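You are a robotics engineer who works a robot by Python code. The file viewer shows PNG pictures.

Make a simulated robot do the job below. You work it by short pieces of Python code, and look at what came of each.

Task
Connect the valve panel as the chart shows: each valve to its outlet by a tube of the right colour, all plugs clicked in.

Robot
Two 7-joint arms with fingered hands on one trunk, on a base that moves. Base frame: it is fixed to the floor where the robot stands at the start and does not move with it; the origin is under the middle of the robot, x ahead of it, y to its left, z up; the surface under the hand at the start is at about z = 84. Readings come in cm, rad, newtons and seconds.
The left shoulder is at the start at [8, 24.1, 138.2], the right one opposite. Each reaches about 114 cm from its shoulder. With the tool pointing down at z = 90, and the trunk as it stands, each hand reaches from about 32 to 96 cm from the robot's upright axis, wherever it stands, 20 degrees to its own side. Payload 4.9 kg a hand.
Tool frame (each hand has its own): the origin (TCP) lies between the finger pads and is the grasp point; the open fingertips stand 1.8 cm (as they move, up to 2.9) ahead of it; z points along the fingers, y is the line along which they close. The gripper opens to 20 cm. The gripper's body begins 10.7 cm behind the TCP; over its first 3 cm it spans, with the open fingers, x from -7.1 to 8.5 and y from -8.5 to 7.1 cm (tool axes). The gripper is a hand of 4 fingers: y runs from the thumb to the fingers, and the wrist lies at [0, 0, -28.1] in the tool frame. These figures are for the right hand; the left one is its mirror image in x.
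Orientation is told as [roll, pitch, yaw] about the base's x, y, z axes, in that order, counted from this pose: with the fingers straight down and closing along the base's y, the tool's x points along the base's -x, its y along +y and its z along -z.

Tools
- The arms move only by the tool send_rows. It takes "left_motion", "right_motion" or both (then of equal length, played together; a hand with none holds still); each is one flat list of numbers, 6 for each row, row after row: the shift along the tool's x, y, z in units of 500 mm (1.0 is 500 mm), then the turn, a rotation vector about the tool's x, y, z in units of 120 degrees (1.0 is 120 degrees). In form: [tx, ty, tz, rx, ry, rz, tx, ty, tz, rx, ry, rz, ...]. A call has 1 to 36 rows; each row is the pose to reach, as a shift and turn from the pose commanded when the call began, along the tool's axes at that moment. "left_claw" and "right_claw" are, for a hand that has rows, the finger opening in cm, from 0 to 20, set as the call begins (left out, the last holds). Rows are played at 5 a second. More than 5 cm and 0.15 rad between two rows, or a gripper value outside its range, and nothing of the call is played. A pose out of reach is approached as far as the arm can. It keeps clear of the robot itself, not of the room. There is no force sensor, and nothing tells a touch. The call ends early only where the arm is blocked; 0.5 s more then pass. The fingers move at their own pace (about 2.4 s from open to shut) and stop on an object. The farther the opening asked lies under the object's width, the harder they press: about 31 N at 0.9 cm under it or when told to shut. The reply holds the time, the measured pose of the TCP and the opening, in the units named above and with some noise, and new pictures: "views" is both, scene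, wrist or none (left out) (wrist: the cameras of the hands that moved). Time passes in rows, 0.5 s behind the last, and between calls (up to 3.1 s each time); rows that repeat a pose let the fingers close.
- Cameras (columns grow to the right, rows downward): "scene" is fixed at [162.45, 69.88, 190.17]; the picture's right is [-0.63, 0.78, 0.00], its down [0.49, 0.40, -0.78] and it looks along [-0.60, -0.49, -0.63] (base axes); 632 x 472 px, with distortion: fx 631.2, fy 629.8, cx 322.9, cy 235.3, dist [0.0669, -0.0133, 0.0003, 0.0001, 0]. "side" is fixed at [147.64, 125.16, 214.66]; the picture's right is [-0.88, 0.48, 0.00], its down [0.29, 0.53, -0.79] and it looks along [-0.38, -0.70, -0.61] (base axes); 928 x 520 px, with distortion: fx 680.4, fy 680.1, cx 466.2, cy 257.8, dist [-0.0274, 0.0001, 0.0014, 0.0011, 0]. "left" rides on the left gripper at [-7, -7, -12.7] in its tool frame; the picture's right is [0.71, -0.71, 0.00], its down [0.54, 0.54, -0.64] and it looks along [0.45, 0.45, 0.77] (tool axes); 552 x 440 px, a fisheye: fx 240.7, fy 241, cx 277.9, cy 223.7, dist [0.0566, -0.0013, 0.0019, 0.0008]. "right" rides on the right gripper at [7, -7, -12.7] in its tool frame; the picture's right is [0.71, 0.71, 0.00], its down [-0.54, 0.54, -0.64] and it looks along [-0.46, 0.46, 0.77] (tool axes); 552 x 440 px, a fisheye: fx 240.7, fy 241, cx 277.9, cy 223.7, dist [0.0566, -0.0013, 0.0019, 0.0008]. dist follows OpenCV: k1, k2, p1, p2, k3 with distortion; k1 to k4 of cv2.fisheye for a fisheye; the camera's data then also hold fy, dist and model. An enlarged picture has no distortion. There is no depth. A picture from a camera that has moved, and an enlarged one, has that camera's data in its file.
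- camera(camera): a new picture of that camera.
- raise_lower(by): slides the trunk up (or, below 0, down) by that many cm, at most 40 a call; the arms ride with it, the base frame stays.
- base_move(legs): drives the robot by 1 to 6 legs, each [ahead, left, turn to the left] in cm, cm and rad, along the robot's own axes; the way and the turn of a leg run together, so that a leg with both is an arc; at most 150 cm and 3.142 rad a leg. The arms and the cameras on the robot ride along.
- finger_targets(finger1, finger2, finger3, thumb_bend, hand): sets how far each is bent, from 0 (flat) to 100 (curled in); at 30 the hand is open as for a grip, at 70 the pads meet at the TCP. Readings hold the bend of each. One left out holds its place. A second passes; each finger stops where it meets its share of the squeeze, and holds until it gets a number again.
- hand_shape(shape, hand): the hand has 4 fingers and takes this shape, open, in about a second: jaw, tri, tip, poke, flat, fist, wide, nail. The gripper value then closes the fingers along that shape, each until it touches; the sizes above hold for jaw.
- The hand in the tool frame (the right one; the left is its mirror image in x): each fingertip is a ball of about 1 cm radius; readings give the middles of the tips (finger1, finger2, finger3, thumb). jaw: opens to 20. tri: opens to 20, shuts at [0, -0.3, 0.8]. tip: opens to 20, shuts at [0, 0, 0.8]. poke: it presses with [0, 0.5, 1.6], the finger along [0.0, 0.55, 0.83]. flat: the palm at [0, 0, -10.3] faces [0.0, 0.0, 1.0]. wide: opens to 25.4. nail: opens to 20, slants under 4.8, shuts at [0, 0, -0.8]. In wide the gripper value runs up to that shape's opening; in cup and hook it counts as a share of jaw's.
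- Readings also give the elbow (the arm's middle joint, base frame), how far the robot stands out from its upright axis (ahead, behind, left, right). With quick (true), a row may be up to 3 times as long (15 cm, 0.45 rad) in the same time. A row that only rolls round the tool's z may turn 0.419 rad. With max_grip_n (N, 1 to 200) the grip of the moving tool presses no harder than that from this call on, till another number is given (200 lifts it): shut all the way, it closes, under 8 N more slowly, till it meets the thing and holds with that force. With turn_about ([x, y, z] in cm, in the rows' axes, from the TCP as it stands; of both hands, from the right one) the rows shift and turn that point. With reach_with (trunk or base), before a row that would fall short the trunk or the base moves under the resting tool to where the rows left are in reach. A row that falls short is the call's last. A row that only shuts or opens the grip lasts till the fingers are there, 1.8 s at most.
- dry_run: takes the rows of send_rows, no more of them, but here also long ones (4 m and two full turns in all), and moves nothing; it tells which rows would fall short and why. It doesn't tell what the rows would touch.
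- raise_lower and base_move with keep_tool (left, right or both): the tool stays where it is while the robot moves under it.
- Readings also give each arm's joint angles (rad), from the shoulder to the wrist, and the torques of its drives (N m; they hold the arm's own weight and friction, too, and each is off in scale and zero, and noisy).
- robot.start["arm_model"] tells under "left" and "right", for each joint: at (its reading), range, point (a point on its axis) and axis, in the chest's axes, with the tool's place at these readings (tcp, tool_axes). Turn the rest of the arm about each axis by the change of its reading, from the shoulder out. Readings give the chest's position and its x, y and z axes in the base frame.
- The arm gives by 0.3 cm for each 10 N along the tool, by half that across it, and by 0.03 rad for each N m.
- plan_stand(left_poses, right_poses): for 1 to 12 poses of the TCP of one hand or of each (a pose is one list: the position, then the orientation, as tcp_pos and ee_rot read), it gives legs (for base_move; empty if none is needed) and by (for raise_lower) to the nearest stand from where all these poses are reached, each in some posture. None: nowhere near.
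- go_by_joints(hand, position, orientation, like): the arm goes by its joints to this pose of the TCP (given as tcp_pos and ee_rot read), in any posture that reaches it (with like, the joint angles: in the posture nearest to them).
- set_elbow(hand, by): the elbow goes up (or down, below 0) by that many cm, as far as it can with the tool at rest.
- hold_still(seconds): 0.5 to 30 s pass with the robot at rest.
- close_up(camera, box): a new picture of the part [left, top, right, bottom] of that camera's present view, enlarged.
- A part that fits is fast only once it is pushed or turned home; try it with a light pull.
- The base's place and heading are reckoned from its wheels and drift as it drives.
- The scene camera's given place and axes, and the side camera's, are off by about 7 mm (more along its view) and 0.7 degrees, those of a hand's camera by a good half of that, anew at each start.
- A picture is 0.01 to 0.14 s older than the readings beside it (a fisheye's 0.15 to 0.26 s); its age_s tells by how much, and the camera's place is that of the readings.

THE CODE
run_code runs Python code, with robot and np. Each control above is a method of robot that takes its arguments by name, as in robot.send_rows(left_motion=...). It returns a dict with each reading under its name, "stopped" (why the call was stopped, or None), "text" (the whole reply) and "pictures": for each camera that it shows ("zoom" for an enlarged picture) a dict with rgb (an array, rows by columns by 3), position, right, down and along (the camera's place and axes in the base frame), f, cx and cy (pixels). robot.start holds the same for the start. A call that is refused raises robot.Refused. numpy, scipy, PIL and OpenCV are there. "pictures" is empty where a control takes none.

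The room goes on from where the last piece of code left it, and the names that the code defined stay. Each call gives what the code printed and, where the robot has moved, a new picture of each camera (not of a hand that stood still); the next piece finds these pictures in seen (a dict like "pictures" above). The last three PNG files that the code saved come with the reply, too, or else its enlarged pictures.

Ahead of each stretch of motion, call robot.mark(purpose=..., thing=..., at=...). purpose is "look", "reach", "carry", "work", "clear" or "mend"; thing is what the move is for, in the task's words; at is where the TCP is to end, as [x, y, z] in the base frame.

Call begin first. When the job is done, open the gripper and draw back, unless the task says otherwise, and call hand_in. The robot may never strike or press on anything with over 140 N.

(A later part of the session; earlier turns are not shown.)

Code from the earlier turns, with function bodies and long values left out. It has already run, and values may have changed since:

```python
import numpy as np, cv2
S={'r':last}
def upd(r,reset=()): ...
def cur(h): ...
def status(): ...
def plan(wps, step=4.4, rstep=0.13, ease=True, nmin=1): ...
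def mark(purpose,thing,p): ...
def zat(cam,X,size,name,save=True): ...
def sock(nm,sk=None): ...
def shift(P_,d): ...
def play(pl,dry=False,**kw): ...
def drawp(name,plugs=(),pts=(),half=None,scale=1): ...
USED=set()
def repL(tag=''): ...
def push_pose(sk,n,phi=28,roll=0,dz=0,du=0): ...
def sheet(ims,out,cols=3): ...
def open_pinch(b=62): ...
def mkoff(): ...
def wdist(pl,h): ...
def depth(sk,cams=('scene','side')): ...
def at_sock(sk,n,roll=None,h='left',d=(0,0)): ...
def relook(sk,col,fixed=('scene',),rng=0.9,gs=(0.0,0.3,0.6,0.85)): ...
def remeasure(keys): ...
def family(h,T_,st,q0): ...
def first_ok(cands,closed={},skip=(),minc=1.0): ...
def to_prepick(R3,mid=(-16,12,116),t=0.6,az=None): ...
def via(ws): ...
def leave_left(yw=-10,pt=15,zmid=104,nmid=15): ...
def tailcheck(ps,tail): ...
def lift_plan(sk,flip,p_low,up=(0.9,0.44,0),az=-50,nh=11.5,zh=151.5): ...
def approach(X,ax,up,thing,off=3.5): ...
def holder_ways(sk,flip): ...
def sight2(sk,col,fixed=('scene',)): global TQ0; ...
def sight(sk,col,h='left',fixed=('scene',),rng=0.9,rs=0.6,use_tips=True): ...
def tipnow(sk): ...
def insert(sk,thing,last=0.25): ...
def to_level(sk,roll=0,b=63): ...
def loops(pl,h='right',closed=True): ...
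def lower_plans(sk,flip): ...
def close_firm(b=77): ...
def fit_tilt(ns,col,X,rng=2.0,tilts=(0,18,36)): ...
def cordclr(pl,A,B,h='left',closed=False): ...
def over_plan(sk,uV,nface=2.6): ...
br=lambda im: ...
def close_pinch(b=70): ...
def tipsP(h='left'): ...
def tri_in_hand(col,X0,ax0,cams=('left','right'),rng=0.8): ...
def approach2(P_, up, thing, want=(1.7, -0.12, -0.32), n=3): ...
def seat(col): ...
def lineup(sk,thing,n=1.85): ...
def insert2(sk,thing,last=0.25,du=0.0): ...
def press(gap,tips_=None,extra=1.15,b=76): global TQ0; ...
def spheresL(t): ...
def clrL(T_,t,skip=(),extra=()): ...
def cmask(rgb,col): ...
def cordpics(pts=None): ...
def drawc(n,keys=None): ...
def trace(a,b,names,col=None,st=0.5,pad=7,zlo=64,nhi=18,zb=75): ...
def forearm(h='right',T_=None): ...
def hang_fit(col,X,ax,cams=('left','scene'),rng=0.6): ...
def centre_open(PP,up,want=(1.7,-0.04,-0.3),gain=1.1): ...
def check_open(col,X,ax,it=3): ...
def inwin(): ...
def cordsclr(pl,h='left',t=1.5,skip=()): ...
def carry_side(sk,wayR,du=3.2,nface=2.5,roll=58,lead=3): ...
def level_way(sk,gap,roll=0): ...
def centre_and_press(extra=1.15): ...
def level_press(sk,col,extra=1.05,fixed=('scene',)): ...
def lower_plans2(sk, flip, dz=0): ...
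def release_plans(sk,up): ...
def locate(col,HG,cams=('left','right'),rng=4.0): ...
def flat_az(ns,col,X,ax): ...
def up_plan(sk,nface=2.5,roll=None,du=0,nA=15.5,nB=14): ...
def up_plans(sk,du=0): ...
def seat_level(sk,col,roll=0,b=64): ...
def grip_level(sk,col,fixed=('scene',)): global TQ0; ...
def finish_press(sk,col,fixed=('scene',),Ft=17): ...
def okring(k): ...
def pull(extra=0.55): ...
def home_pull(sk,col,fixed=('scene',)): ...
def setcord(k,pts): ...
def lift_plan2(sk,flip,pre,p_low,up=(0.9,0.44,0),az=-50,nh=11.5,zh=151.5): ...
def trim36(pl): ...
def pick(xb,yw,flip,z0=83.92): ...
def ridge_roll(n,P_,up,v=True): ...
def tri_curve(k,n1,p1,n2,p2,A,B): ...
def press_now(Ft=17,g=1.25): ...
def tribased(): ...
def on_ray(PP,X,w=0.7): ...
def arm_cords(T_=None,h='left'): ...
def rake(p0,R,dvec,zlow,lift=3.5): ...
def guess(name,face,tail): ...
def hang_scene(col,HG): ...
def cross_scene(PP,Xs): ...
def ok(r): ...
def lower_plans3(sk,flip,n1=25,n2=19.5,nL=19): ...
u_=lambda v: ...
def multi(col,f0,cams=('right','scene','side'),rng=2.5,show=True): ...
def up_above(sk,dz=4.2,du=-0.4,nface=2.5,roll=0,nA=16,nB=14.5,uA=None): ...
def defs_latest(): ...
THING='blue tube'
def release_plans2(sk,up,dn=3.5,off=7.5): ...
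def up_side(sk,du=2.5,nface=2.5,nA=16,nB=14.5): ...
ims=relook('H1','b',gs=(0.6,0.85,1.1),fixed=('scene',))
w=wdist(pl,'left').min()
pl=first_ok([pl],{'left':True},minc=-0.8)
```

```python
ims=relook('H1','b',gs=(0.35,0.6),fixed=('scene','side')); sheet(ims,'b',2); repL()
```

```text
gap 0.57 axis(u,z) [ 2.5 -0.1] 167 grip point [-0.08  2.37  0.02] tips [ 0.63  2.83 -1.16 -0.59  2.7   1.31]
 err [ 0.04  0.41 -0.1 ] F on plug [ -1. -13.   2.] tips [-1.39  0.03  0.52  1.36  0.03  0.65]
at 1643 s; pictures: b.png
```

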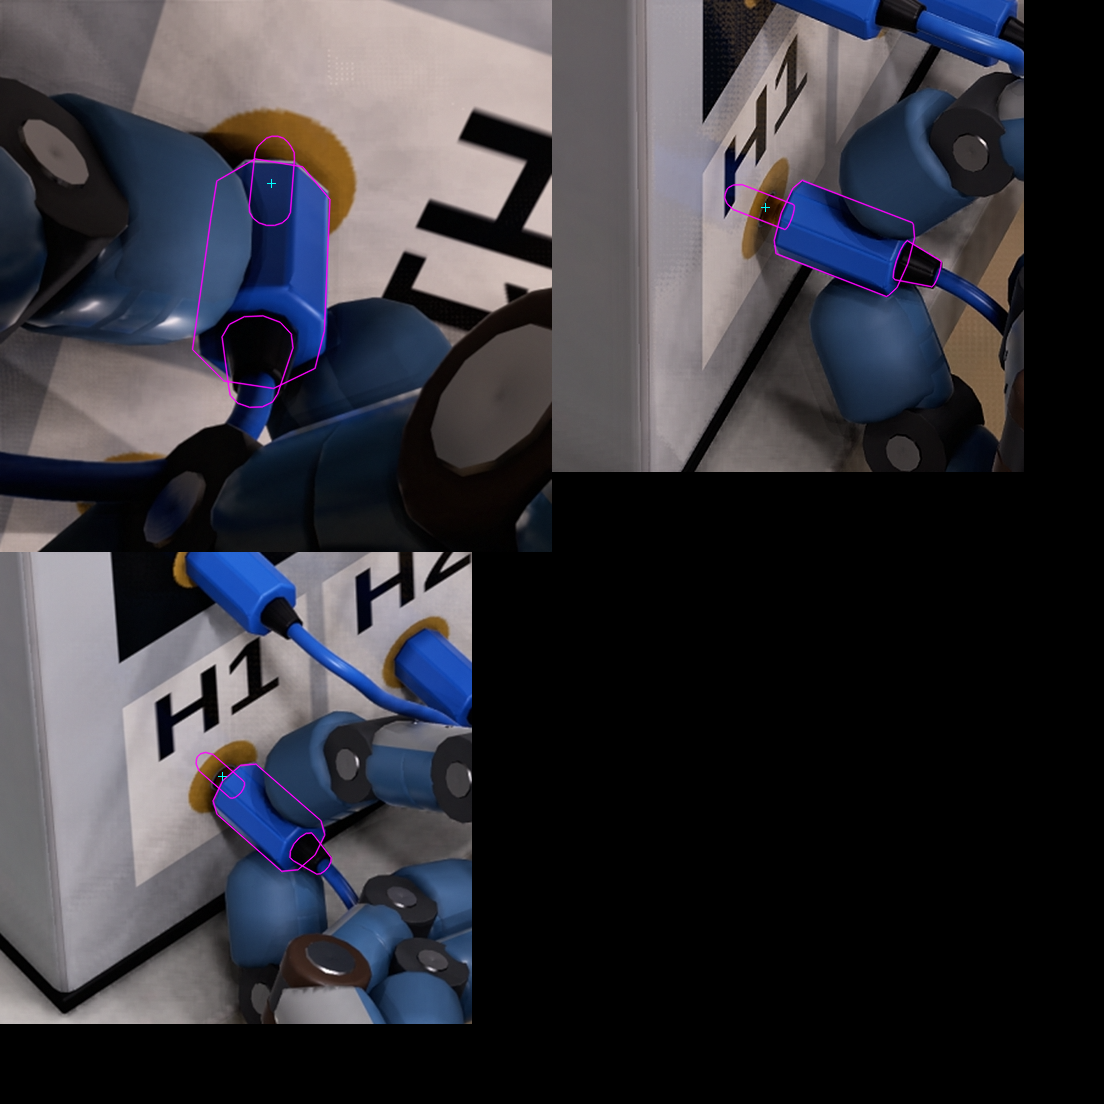

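```python
press_now()
```

```text
push [ 0.11 -0.85 -0.02] from F 13
push err [-0.05  0.54 -0.09] F on plug [  0. -12.   2.] tips [-1.39  0.03  0.52  1.36  0.03  0.65]
spacing 2.75
at 1645 s; pictures: scene, left, side
```

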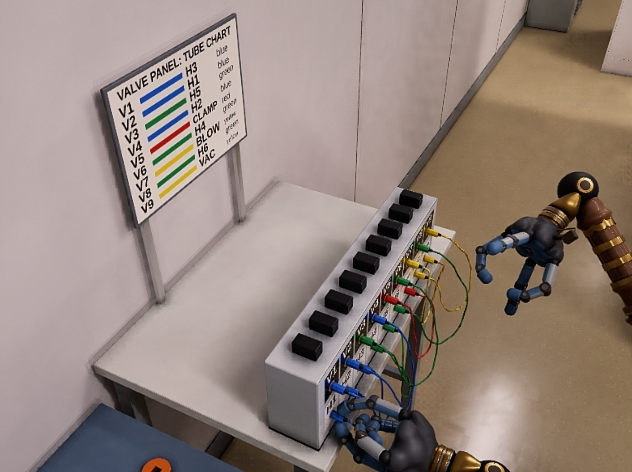

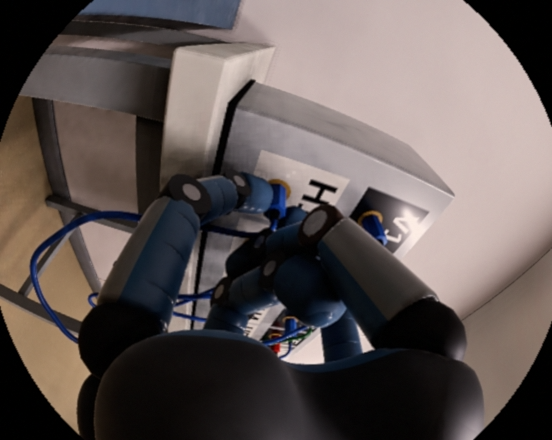

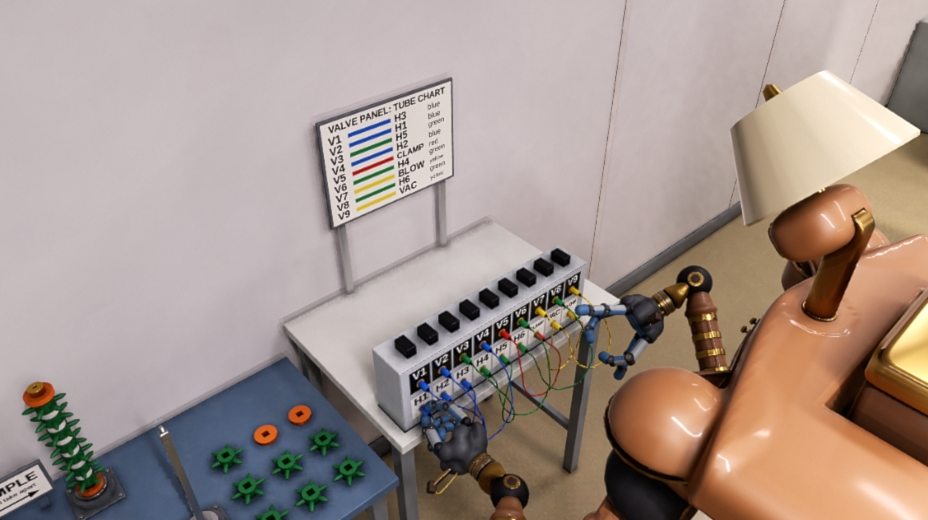

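```python
home_pull('H1','b',fixed=('scene','side'))
```

```text
gap 0.03 axis(u,z) [ 0.3 -0.9] 154 grip point [0.01 1.83 0.02] tips [ 0.69  2.22 -1.21 -0.53  2.09  1.26]
 err [-0.05  0.54 -0.09] F on plug [  0. -12.   2.] tips [-1.39  0.03  0.52  1.36  0.03  0.65]
pull 1.31 err [-0.01 -0.33 -0.1 ] F on plug [1. 6. 1.] tips [-1.45  0.05  0.58  1.43 -0.07  0.62]
spacing 2.88
at 1647 s; pictures: scene, left, side, b.png
```

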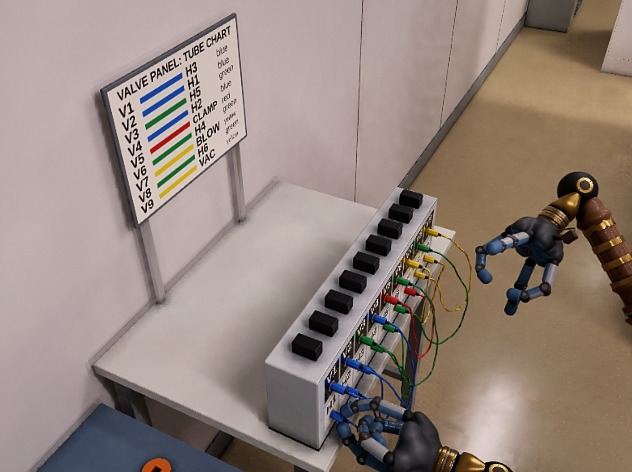

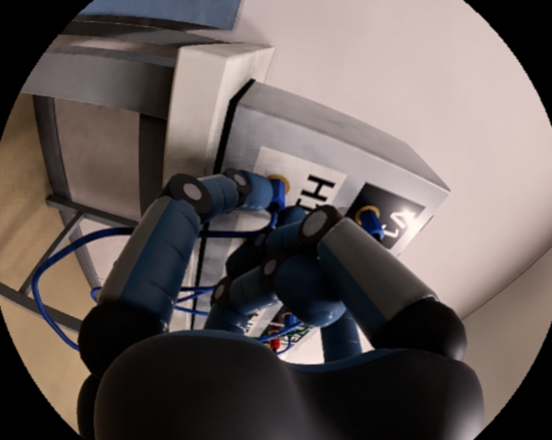

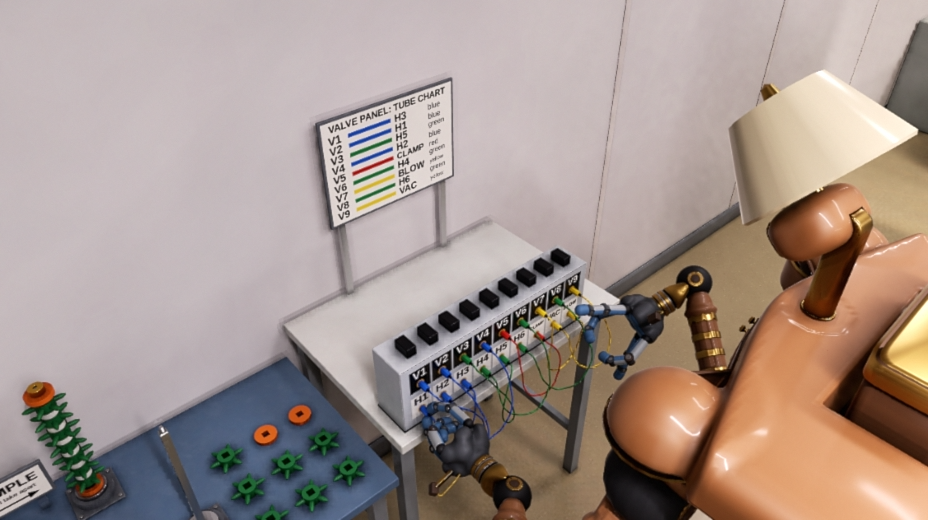

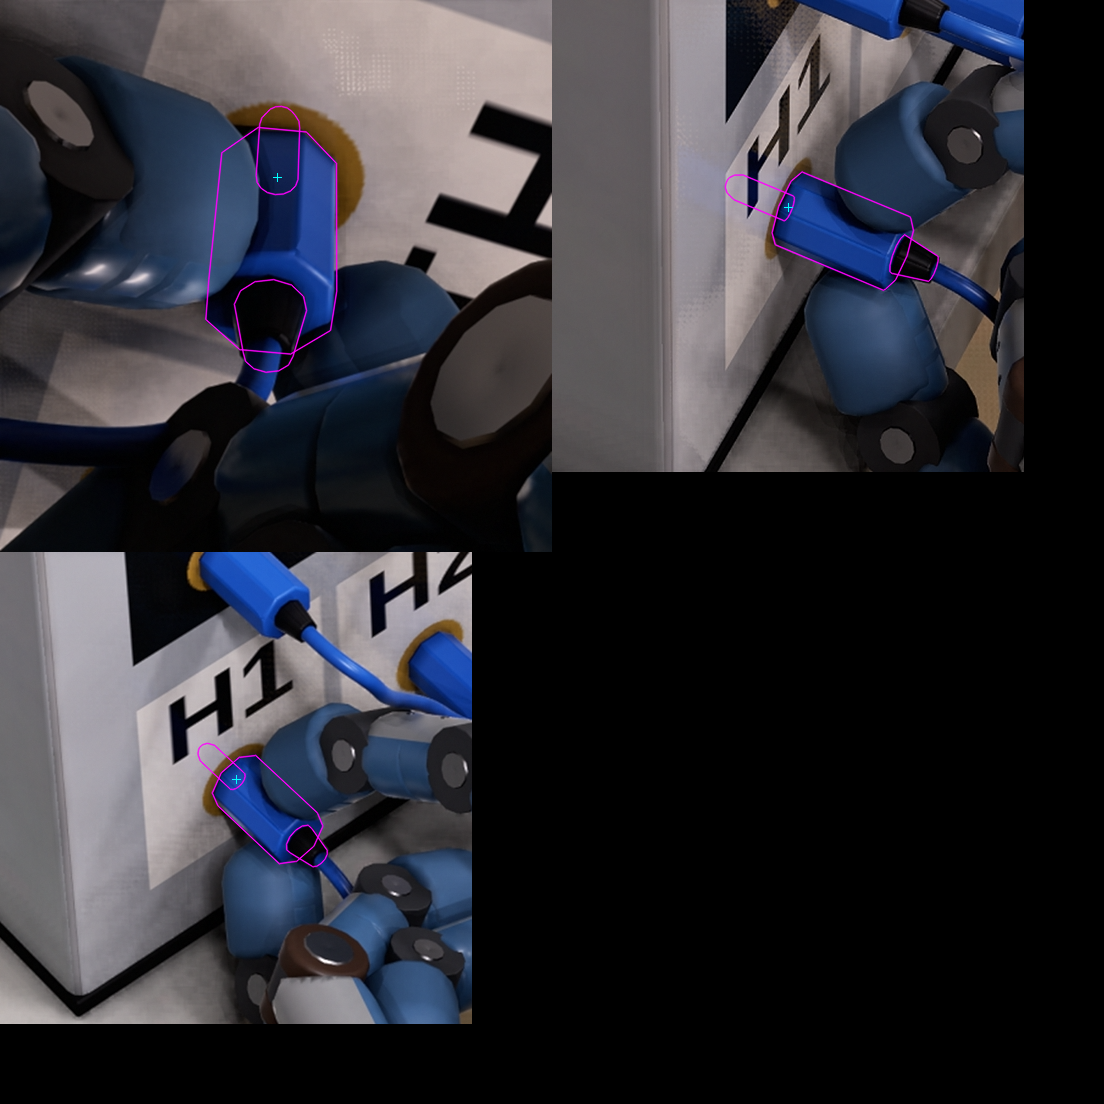

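```python
ims=depth('H1')
P=sock('H1')+[-3,8,-2]
zat('right',P,130,'q1',0); zat('side',P,130,'q2',0); zat('scene',P+[0,0,2],120,'q3',0)
sheet([br(drawp(n,[],[P],half=270)) for n in ('q1','q2','q3')],'b',2)
```

```text
H1 ['scene gap 0.02 ax [0.  0.8] n65', 'side gap 0.02 ax [ 0.4 -0.3] n44']
at 1648 s; pictures: b.png
```

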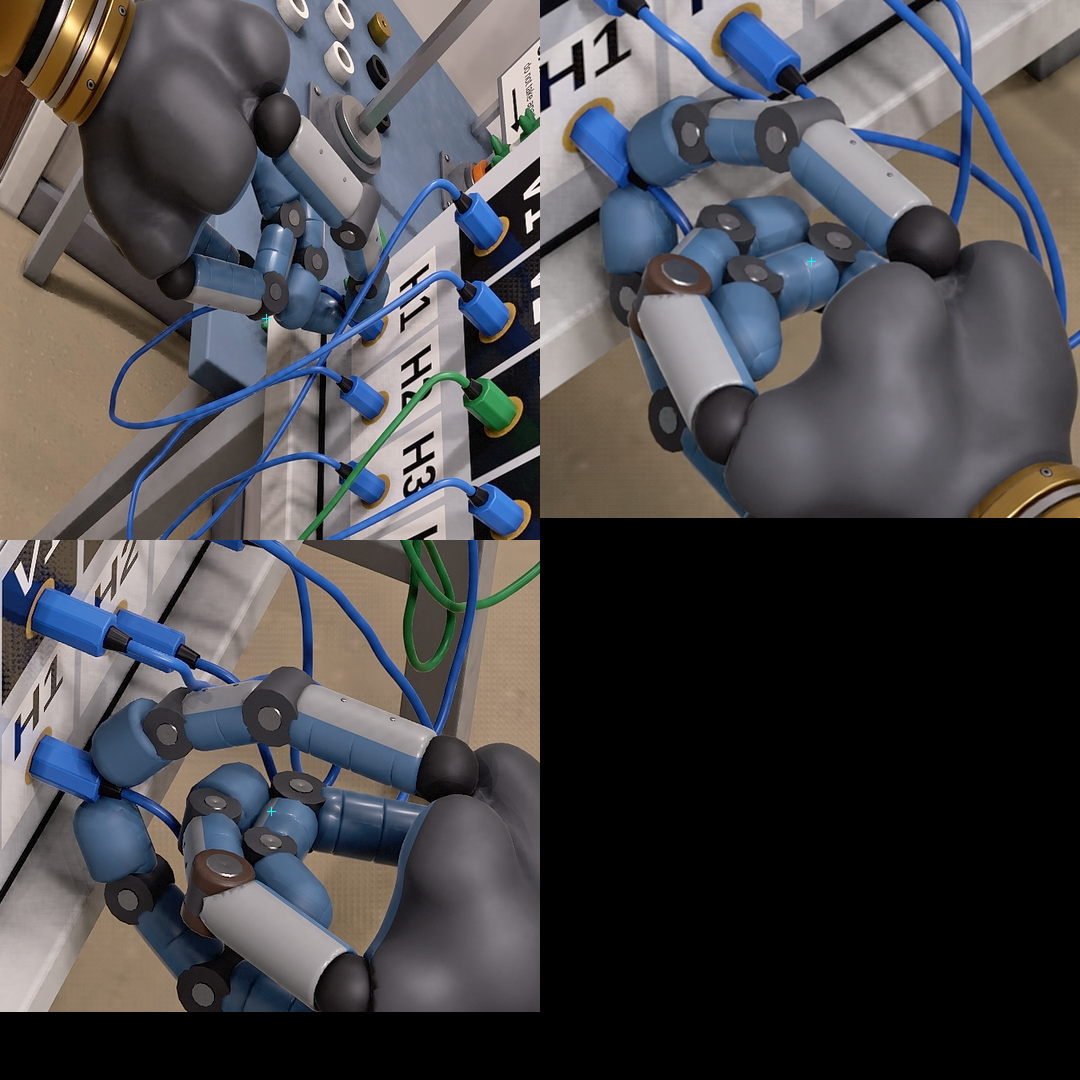

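```python
USED.add('H1')
TL=cur('left')
pl=plan({'left':[shift(TL,[0.4,3.0,0.1]),shift(TL,[2.2,8.0,0.8]),shift(TL,[4.5,13.5,2.5])]},step=2.6)
for T_ in pl['left']: print(T_[0].round(1),clrL(T_,2.45,skip=('H1',)))
cordsclr(pl,t=2.45); print(wdist(pl,'left'))
pl=first_ok([pl],{'left':True},skip=('H1',),minc=0.2)
if pl:
    mark('clear',THING,pl['left'][-1][0]); open_pinch(64); play(pl); status()
```

```text
[25.8  4.6 89.1] table 1.8 [-4.4, 0.0, -1.2] | panel 2.6 [2.4, 0.0, 0.9] | V1 3.5 [4.4, 0.0, -1.2]
[26.2  7.1 89.3] table 3.4 [-2.4, 0.0, 0.9] | V1 4.5 [4.4, 0.0, -1.2] | panel 5.1 [2.4, 0.0, 0.9]
[27.1  9.4 89.6] table 5.4 [-2.4, 0.0, 0.9] | V1 5.9 [2.4, 0.0, 0.9] | H2 7.2 [2.4, 0.0, 0.9]
[28.  11.7 90. ] V1 7.3 [2.4, 0.0, 0.9] | table 7.6 [-2.4, 0.0, 0.9] | H2 9.3 [2.4, 0.0, 0.9]
[28.9 14.  90.6] V1 9.0 [2.4, 0.0, 0.9] | table 9.9 [-2.4, 0.0, 0.9] | H2 11.6 [2.4, 0.0, 0.9]
[29.9 16.2 91.4] V1 10.9 [2.4, 0.0, 0.9] | table 12.3 [-2.4, 0.0, 0.9] | V2 13.9 [2.4, 0.0, 0.9]
[30.2 16.8 91.6] V1 11.5 [2.4, 0.0, 0.9] | table 13.0 [-2.4, 0.0, 0.9] | V2 14.5 [2.4, 0.0, 0.9]
left to cords: ['V1 [(0, 0.1)] at [ 4.45  0.   -1.2 ]', 'V4 [] at [ 0.   5.5 -5. ]']
[58. 56. 55. 53. 52. 50. 49.]
rows 7 left hand would fall short: row 5, 6, 7 (row 5: joint 3 at its end (1 is at the shoulder); short by 1.5 cm and 0.0 rad; another posture of the arm reaches the last pose; with reach_with the robot looks for a place from which the rows are in reach)
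at 1648 s; pictures: scene, left, side
```

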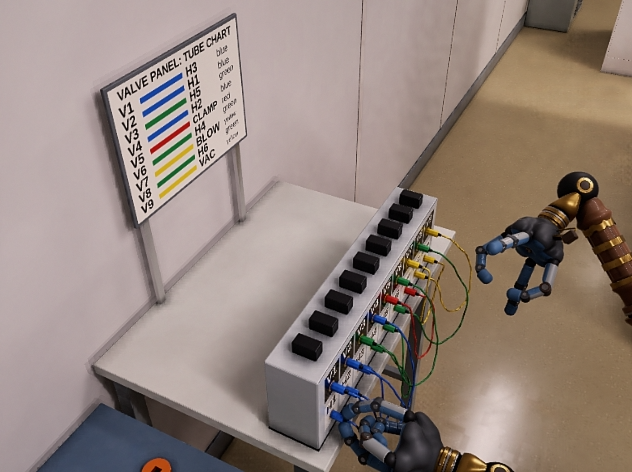

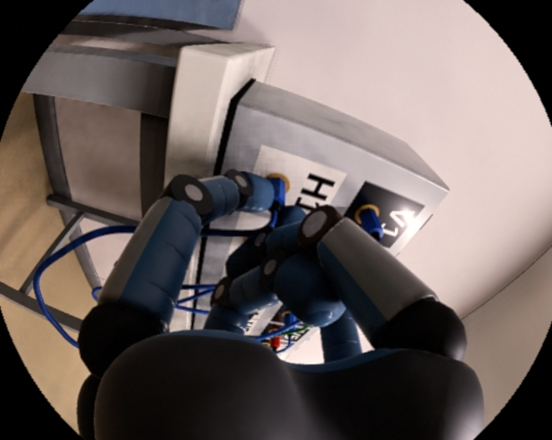

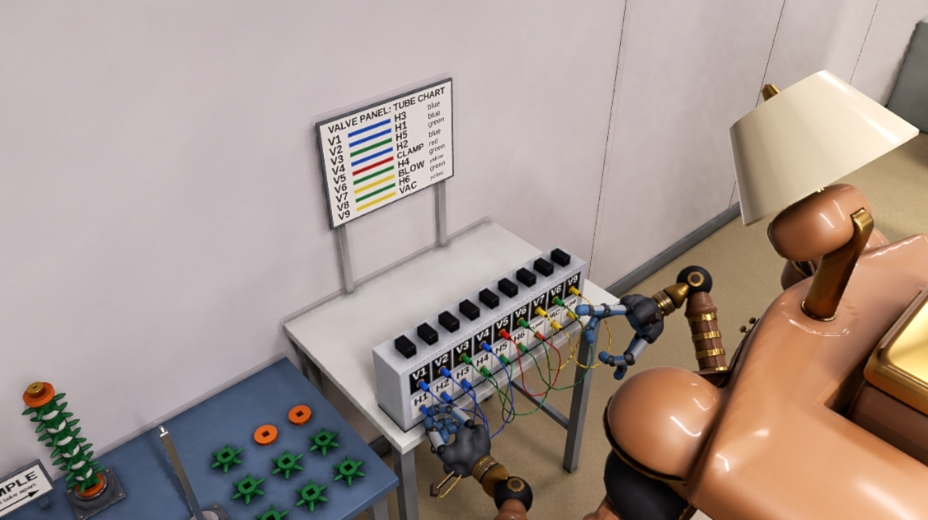

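```python
def cands():
    for p1,p2 in ((12,30),(18,42),(25,55)):
        A=shift(TL,[0.4,3.0,0.1])
        B=(TL[0]+[2.2,8.0,0.8],push_pose('H1',0,p1,roll=64)[1]); Cc=(TL[0]+[5,14,3],push_pose('H1',0,p2,roll=60)[1])
        yield plan({'left':[A,B,Cc]},step=2.6,rstep=0.13)
pl=first_ok(cands(),{'left':True},skip=('H1',),minc=0.2)
if pl:
    for T_ in pl['left']: print(T_[0].round(1),clrL(T_,2.45,skip=('H1',)))
    cordsclr(pl,t=2.45); print(wdist(pl,'left'))
    mark('clear',THING,pl['left'][-1][0]); open_pinch(64); play(pl); status()
```

```text
rows 8 every row is in reach
left table 2.1 (row 0, at [-3.5  0.  -1.2]); panel 2.5 (row 0, at [1.5 0.  0.9]); V1 3.6 (row 0, at [ 3.5  0.  -1.2])
candidate 0
[25.8  4.5 89.1] table 1.7 [-4.4, 0.0, -1.2] | panel 2.5 [2.4, 0.0, 0.9] | V1 3.4 [4.4, 0.0, -1.2]
[26.2  6.7 89.2] table 3.1 [-2.4, 0.0, 0.9] | V1 4.3 [4.4, 0.0, -1.2] | panel 4.7 [2.4, 0.0, 0.9]
[26.9  8.9 89.5] table 4.9 [-2.4, 0.0, 0.9] | V1 5.6 [4.4, 0.0, -1.2] | H2 6.7 [2.4, 0.0, 0.9]
[27.7 10.9 89.8] V1 6.8 [2.4, 0.0, 0.9] | table 6.9 [-2.4, 0.0, 0.9] | H2 8.5 [2.4, 0.0, 0.9]
[28.6 13.  90.3] V1 8.3 [2.4, 0.0, 0.9] | table 9.0 [-2.4, 0.0, 0.9] | H2 10.5 [2.4, 0.0, 0.9]
[29.5 15.  91. ] V1 9.9 [2.4, 0.0, 0.9] | table 11.1 [-2.4, 0.0, 0.9] | H2 12.6 [2.4, 0.0, 0.9]
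[30.4 16.8 91.9] V1 11.5 [2.4, 0.0, 0.9] | table 13.1 [-2.4, 0.0, 0.9] | V2 14.4 [2.4, 0.0, 0.9]
[30.7 17.3 92.1] V1 12.0 [2.4, 0.0, 0.9] | table 13.7 [-2.4, 0.0, 0.9] | V2 14.9 [2.4, 0.0, 0.9]
left to cords: ['V1 [(0, -0.0)] at [ 4.45  0.   -1.2 ]', 'V4 [] at [ 0.   5.5 -5. ]']
[58. 57. 55. 52. 50. 48. 46. 45.]
bend [64.0, 100.0, 64.0, 93.0] spacing 4.88
t 1651.2 base [11.68 71.53] -89.8 chest z 137.93
left tcp [30.63 17.53 92.12] err [-0.05  0.21  0.01] [-0.11  0.22  0.27] elbow [ 74.63  63.15 115.36] q [ 1.62  1.12 -2.55  2.25 -1.05 -0.56 -0.27] bend [64.0, 100.0, 64.0, 92.0]
right tcp [-10.39  21.06 100.11] err [0.03 0.06 0.11] [-0.02 -0.05 -0.01] elbow [-13.19  60.61  93.21] q [ 1.18 -0.04 -0.6   2.21  1.24 -2.    0.48] bend [0.0, 67.0, 0.0, 57.0]
at 1651 s; pictures: scene, left, side
```

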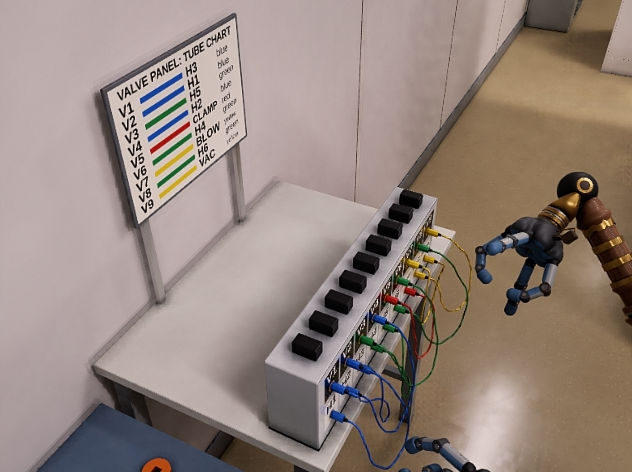

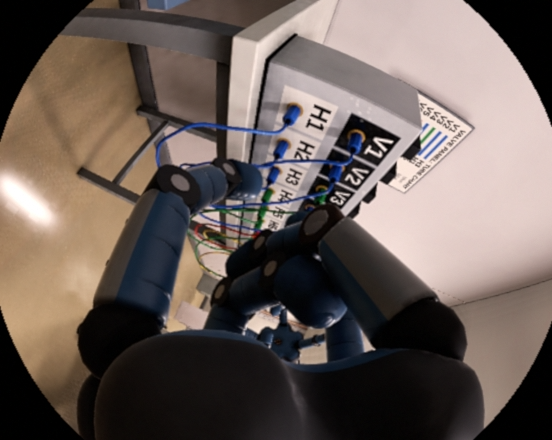

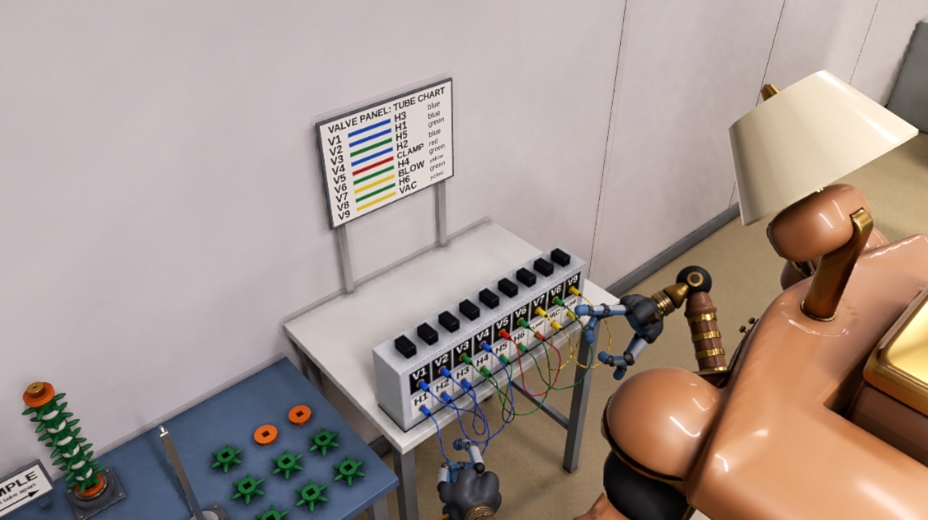

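```python
allims={}
for k in ['V%d'%i for i in range(1,10)]+['H%d'%i for i in range(1,10)]:
    allims[k]=depth(k)
sheet([allims[k][0] for k in allims],'a',6); sheet([allims[k][1] for k in allims],'b',6)
```

```text
V1 ['scene gap 0.03 ax [-0.1  0.3] n77', 'side gap 0.03 ax [-0.4 -0.8] n54']
V2 ['scene gap 0.03 ax [-0.5  0.6] n76', 'side gap 0.04 ax [-0.7 -0.4] n52']
V3 ['scene gap 0.03 ax [0.1 0.5] n70', 'side gap 0.05 ax [-0.3 -1.1] n49']
V4 ['scene gap 0.03 ax [-0.8 -0.2] n74', 'side gap 0.03 ax [-0.6 -0.6] n49']
V5 ['scene gap 0.02 ax [0.1 0.6] n71', 'side gap 0.04 ax [-0.5 -0.6] n51']
V6 ['scene gap 0.06 ax [0.2 0.6] n69', 'side gap 0.06 ax [-0.3 -0.5] n51']
V7 ['scene gap 0.03 ax [ 0.3 -0.1] n58', 'side gap 0.02 ax [-0.1 -0.1] n56']
V8 ['scene gap 0.04 ax [ 0.4 -0.2] n60', 'side gap 0.05 ax [ 0.  -0.5] n49']
V9 ['scene gap 0.02 ax [ 0.3 -0.3] n55', 'side gap 0.02 ax [0.1 0.1] n53']
H1 ['scene gap 0.03 ax [ 0.7 -0.1] n72', 'side gap 0.02 ax [ 0.  -0.6] n62']
H2 ['scene gap 0.02 ax [-0.2  0.1] n67', 'side gap 0.04 ax [-0.1 -0.3] n63']
H3 ['scene gap 0.01 ax [-0.6  0. ] n61', 'side gap 0.03 ax [-0.2  0.1] n61']
H4 ['scene gap 0.02 ax [-0.1  0.4] n58', 'side gap 0.07 ax [-0.4 -0.8] n60']
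H5 ['scene gap 0.04 ax [-0.3  0.7] n46', 'side gap 0.06 ax [-0.6 -0.1] n50']
H6 ['scene gap 0.02 ax [0.1 0.4] n59', 'side gap 0.04 ax [-0.5 -0.1] n46']
H7 ['scene gap 0.04 ax [0.  0.2] n59', 'side gap 0.06 ax [-0.7  0. ] n50']
H8 ['scene gap -0.09 ax [0.6 0.6] n63', 'side gap 0.07 ax [-0.7  0.8] n49']
H9 ['scene gap -0.08 ax [0.7 0.6] n61', 'side gap 0.08 ax [-0.5  0.5] n41']
at 1651 s; pictures: a.png, b.png
```

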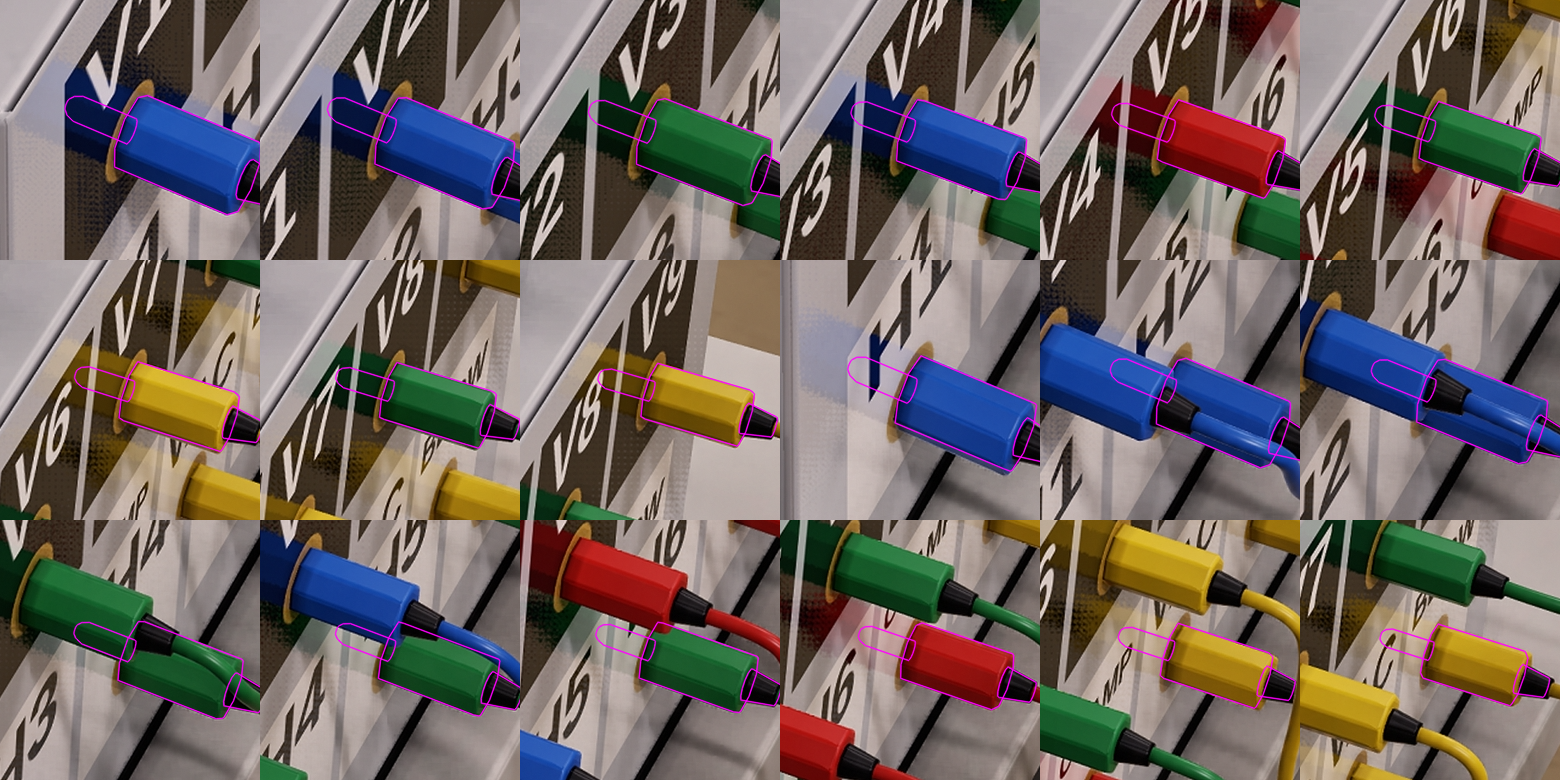

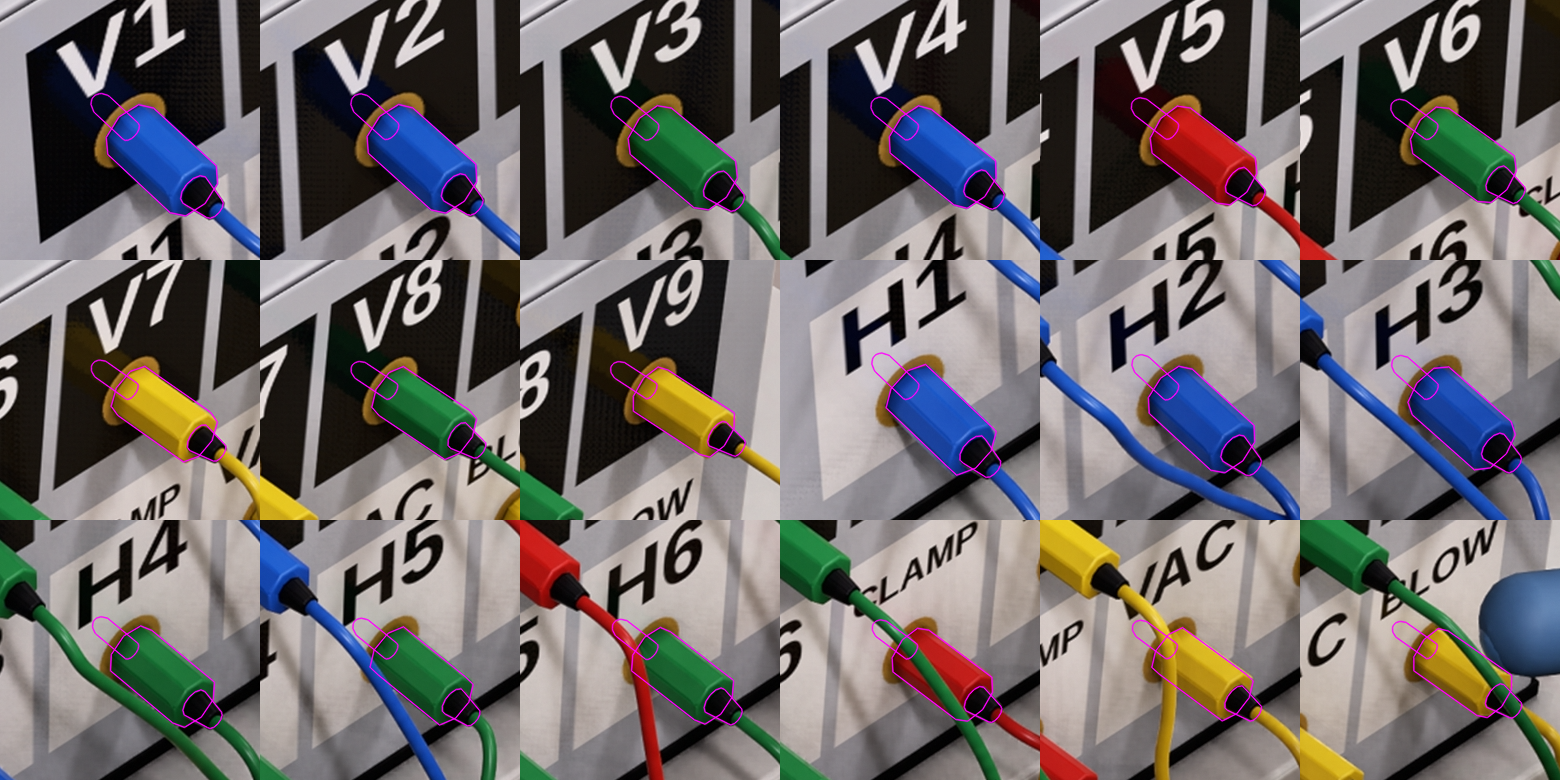

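```python
r1=robot.close_up(camera='side',box=[305,70,465,235])
r2=robot.close_up(camera='side',box=[395,315,545,480])
r3=robot.close_up(camera='side',box=[470,270,630,425])
```

```text
at 1651 s; pictures: 2363_zoom.png, 2364_zoom.png, 2365_zoom.png
```

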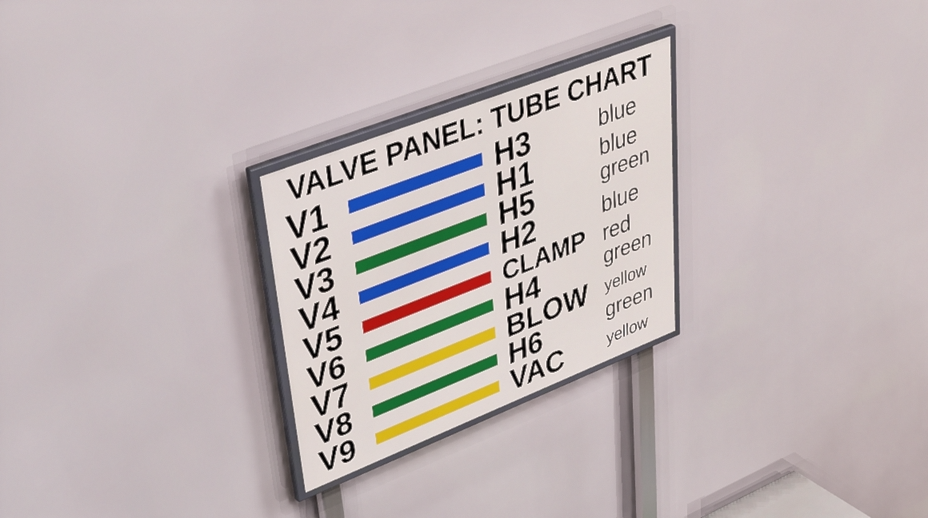

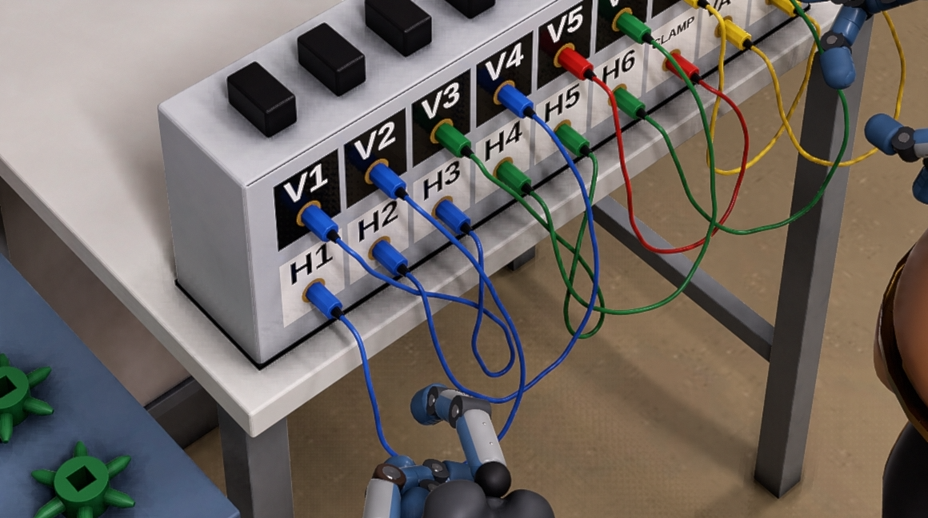

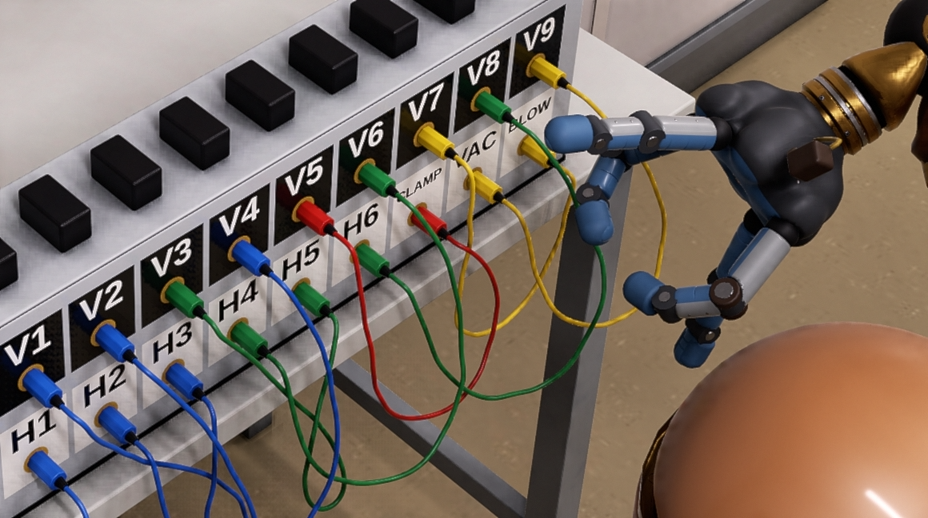

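```python
print(S['r']['text'][:1800])
TL=cur('left'); TR=cur('right')
def cands():
    for dL,ph,ro in (([7,7,8],50,45),([8,6,8],55,55),([6,5,6],45,60)):
        yield plan({'left':[(TL[0]+dL,push_pose('H1',0,ph,roll=ro)[1])],'right':[shift(TR,[-3,5,1])]},step=2.6,rstep=0.12)
pl=first_ok(cands(),minc=3)
if pl: print(wdist(pl,'left'),wdist(pl,'right'),pl['left'][-1][0],pl['right'][-1][0]); cordsclr(pl,'right')
```

```text
time_s: 1651.2
left_tcp_pos: [104.82, 42.45, 92.12]
left_ee_rot: [-1.051, 1.051, 0.213]
left_opening: 4.13
left_shape: fingers
left_bend: [64.0, 100.0, 64.0, 92.0]
left_fingertips: [[-2.5, -0.08, 0.84], [0.03, -2.38, -7.92], [2.38, 0.03, 0.8], [-0.02, 2.77, -3.42]]
left_joint angles: [1.621, 1.119, -2.55, 2.246, -1.047, -0.564, -0.265]
left_joint torques: [0.38, 17.09, 7.5, 11.88, -0.96, -0.47, 0.11]
left_elbow: [138.26, 96.29, 115.36]
right_tcp_pos: [63.97, 37.29, 100.11]
right_ee_rot: [0.0, 1.083, 2.969]
right_opening: 4.01
right_shape: nail
right_bend: [0.0, 67.0, 0.0, 57.0]
right_fingertips: [[14.49, 0.01, -1.31], [0.02, 2.94, -0.74], [-14.67, -0.01, -1.3], [0.03, -3.03, -0.81]]
right_joint angles: [1.183, -0.038, -0.599, 2.211, 1.236, -2.004, 0.485]
right_joint torques: [-1.26, 9.04, -0.05, 11.87, 1.38, 0.92, 0.08]
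right_elbow: [52.93, 75.37, 93.21]
left joints allow a turn about the tool's z of: [2.793, -3.665]
trunk travel left (down, up): [-39.7, 44.3]
robot x, y, heading: [74.95, 91.27, -1.356]
stands out: [57.8, 30.0, 71.7, 51.7]
chest position: [75.14, 90.94, 137.93]
chest axes: [[0.2113, -0.9774, -0.002], [0.9774, 0.2113, -0.0007], [0.0011, -0.0018, 1.0]]
rows 7 every row is in reach
left V1 12.7 (row 0, at [4.  0.  0.9]); H1 14.0 (row 0, at [4.  0.  0.9]); table 14.0 (row 0, at [-4.   0.   0.9])
right V8 12.7 (row 0, at [ 0.   6.3 -4.6]); V7 13.0 (row 0, at [ 0.   6.3 -4.6]); V9 14.8 (row 0, at [ 0.   6.3 -4.6])
hands 34.7 (row 0)
candidate 0
[44. 42. 40. 38. 37. 36. 35.] [46. 46. 45. 45. 44. 44. 44.] [ 37.68  24.33 100.11] [-13.43  26.   101.  ]
right to cords: []
at 1651 s; pictures: scene, side
```

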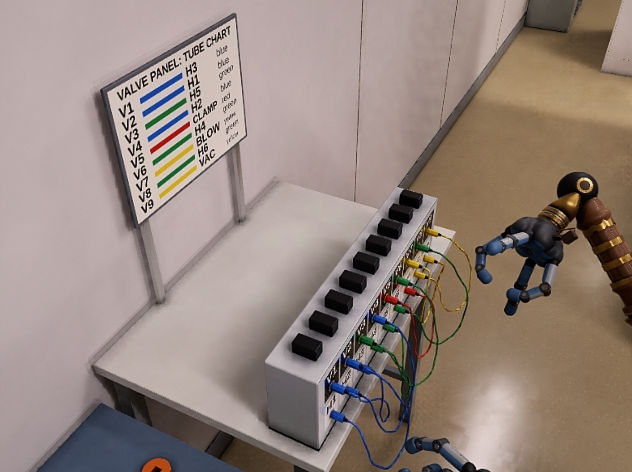

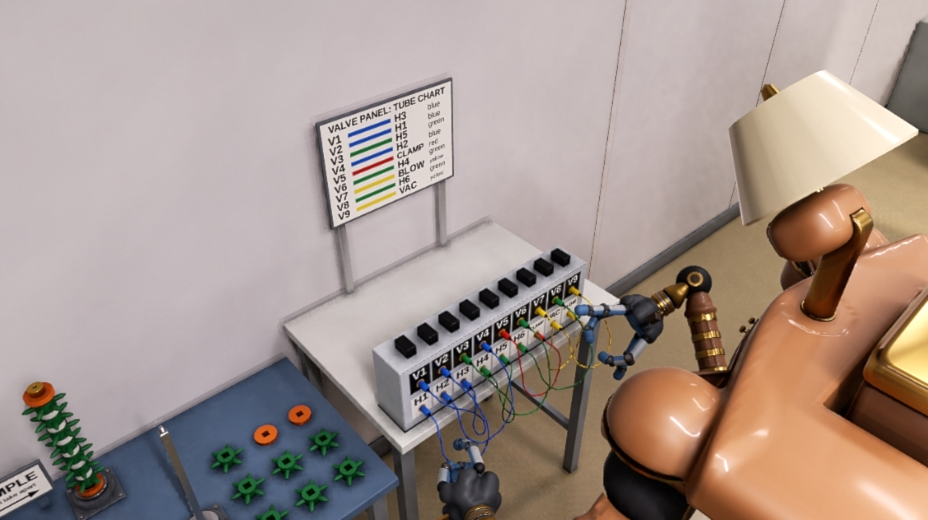

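```python
mark('clear','valve panel',pl['left'][-1][0])
play(pl,right_claw=10.0)
r=robot.finger_targets(finger1=45,finger2=45,finger3=45,thumb_bend=45,hand='left'); upd(r); status(); print(r['stopped'])
```

```text
t 1655.8 base [11.68 71.53] -89.8 chest z 137.95
left tcp [ 37.78  24.32 100.21] err [ 0.1 -0.   0.1] [-0.12  0.03  0.14] elbow [ 80.15  59.02 142.01] q [ 1.53  1.73 -2.47  2.5  -0.75 -0.36 -0.28] bend [52.0, 90.0, 52.0, 63.0]
right tcp [-13.43  26.07 101.05] err [-0.    0.07  0.05] [-0.02 -0.05 -0.01] elbow [-16.14  65.02  93.18] q [-0.23 -0.11  0.89  2.27  1.38 -2.01  0.51] bend [0.0, 50.0, 0.0, 50.0]
None
at 1656 s; pictures: scene, right, left, side
```

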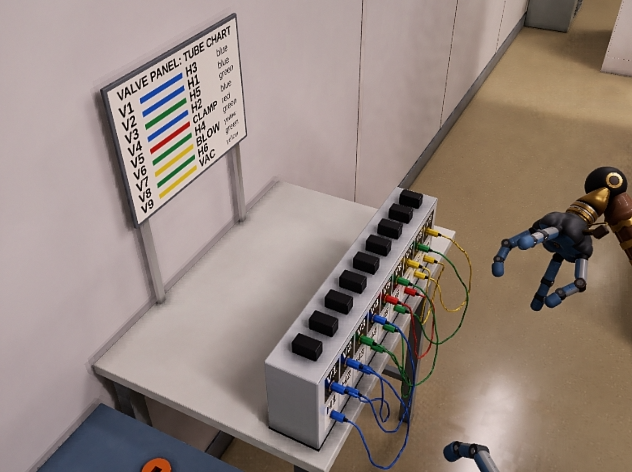

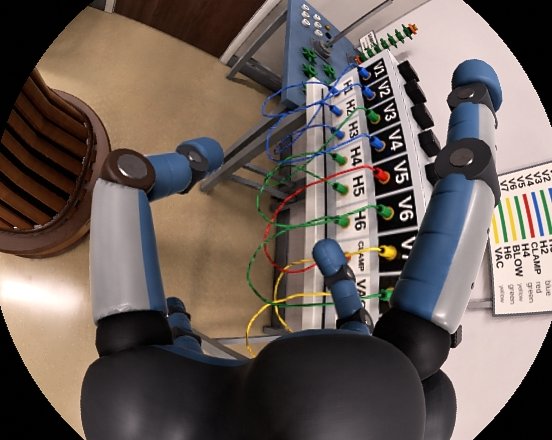

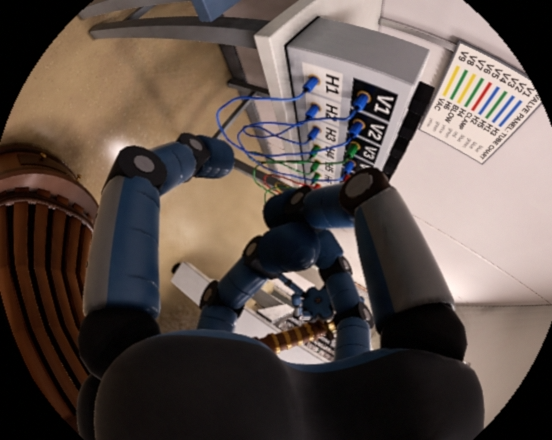

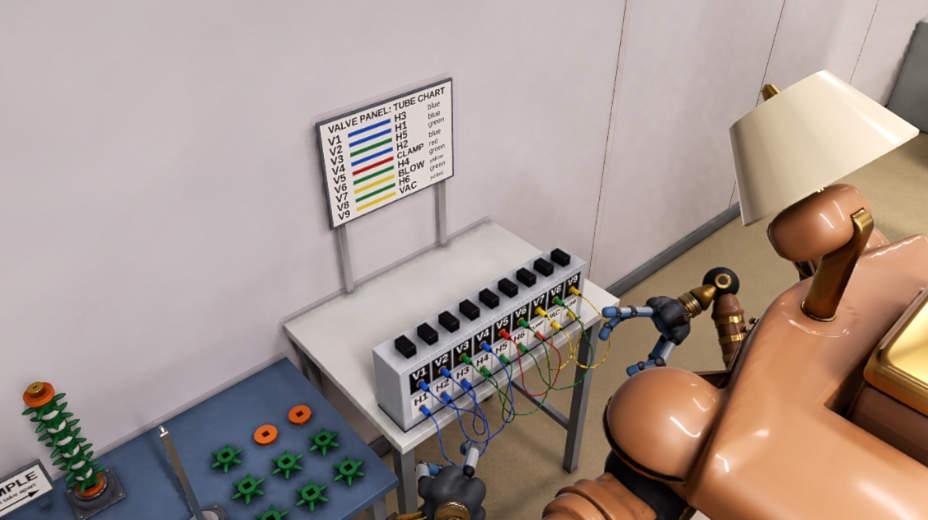

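```python
from PIL import Image
r=robot.camera(camera='side'); a=r['pictures']['side']['rgb']; print(r.get('left_bend'),r.get('time_s'))
s=robot.start['pictures']
print(s.keys())
if 'side' in s: Image.fromarray(np.vstack([s['side']['rgb'],a])).save('a.png')
else:
    a=robot.camera(camera='scene')['pictures']['scene']['rgb']; Image.fromarray(np.hstack([s['scene']['rgb'],a])).save('a.png')
z=robot.close_up(camera='side',box=[380,250,640,480])['pictures']['zoom']['rgb']; Image.fromarray(z).save('b.png')
```

```text
None None
dict_keys(['scene', 'right', 'left', 'side'])
at 1656 s; pictures: a.png, b.png
```

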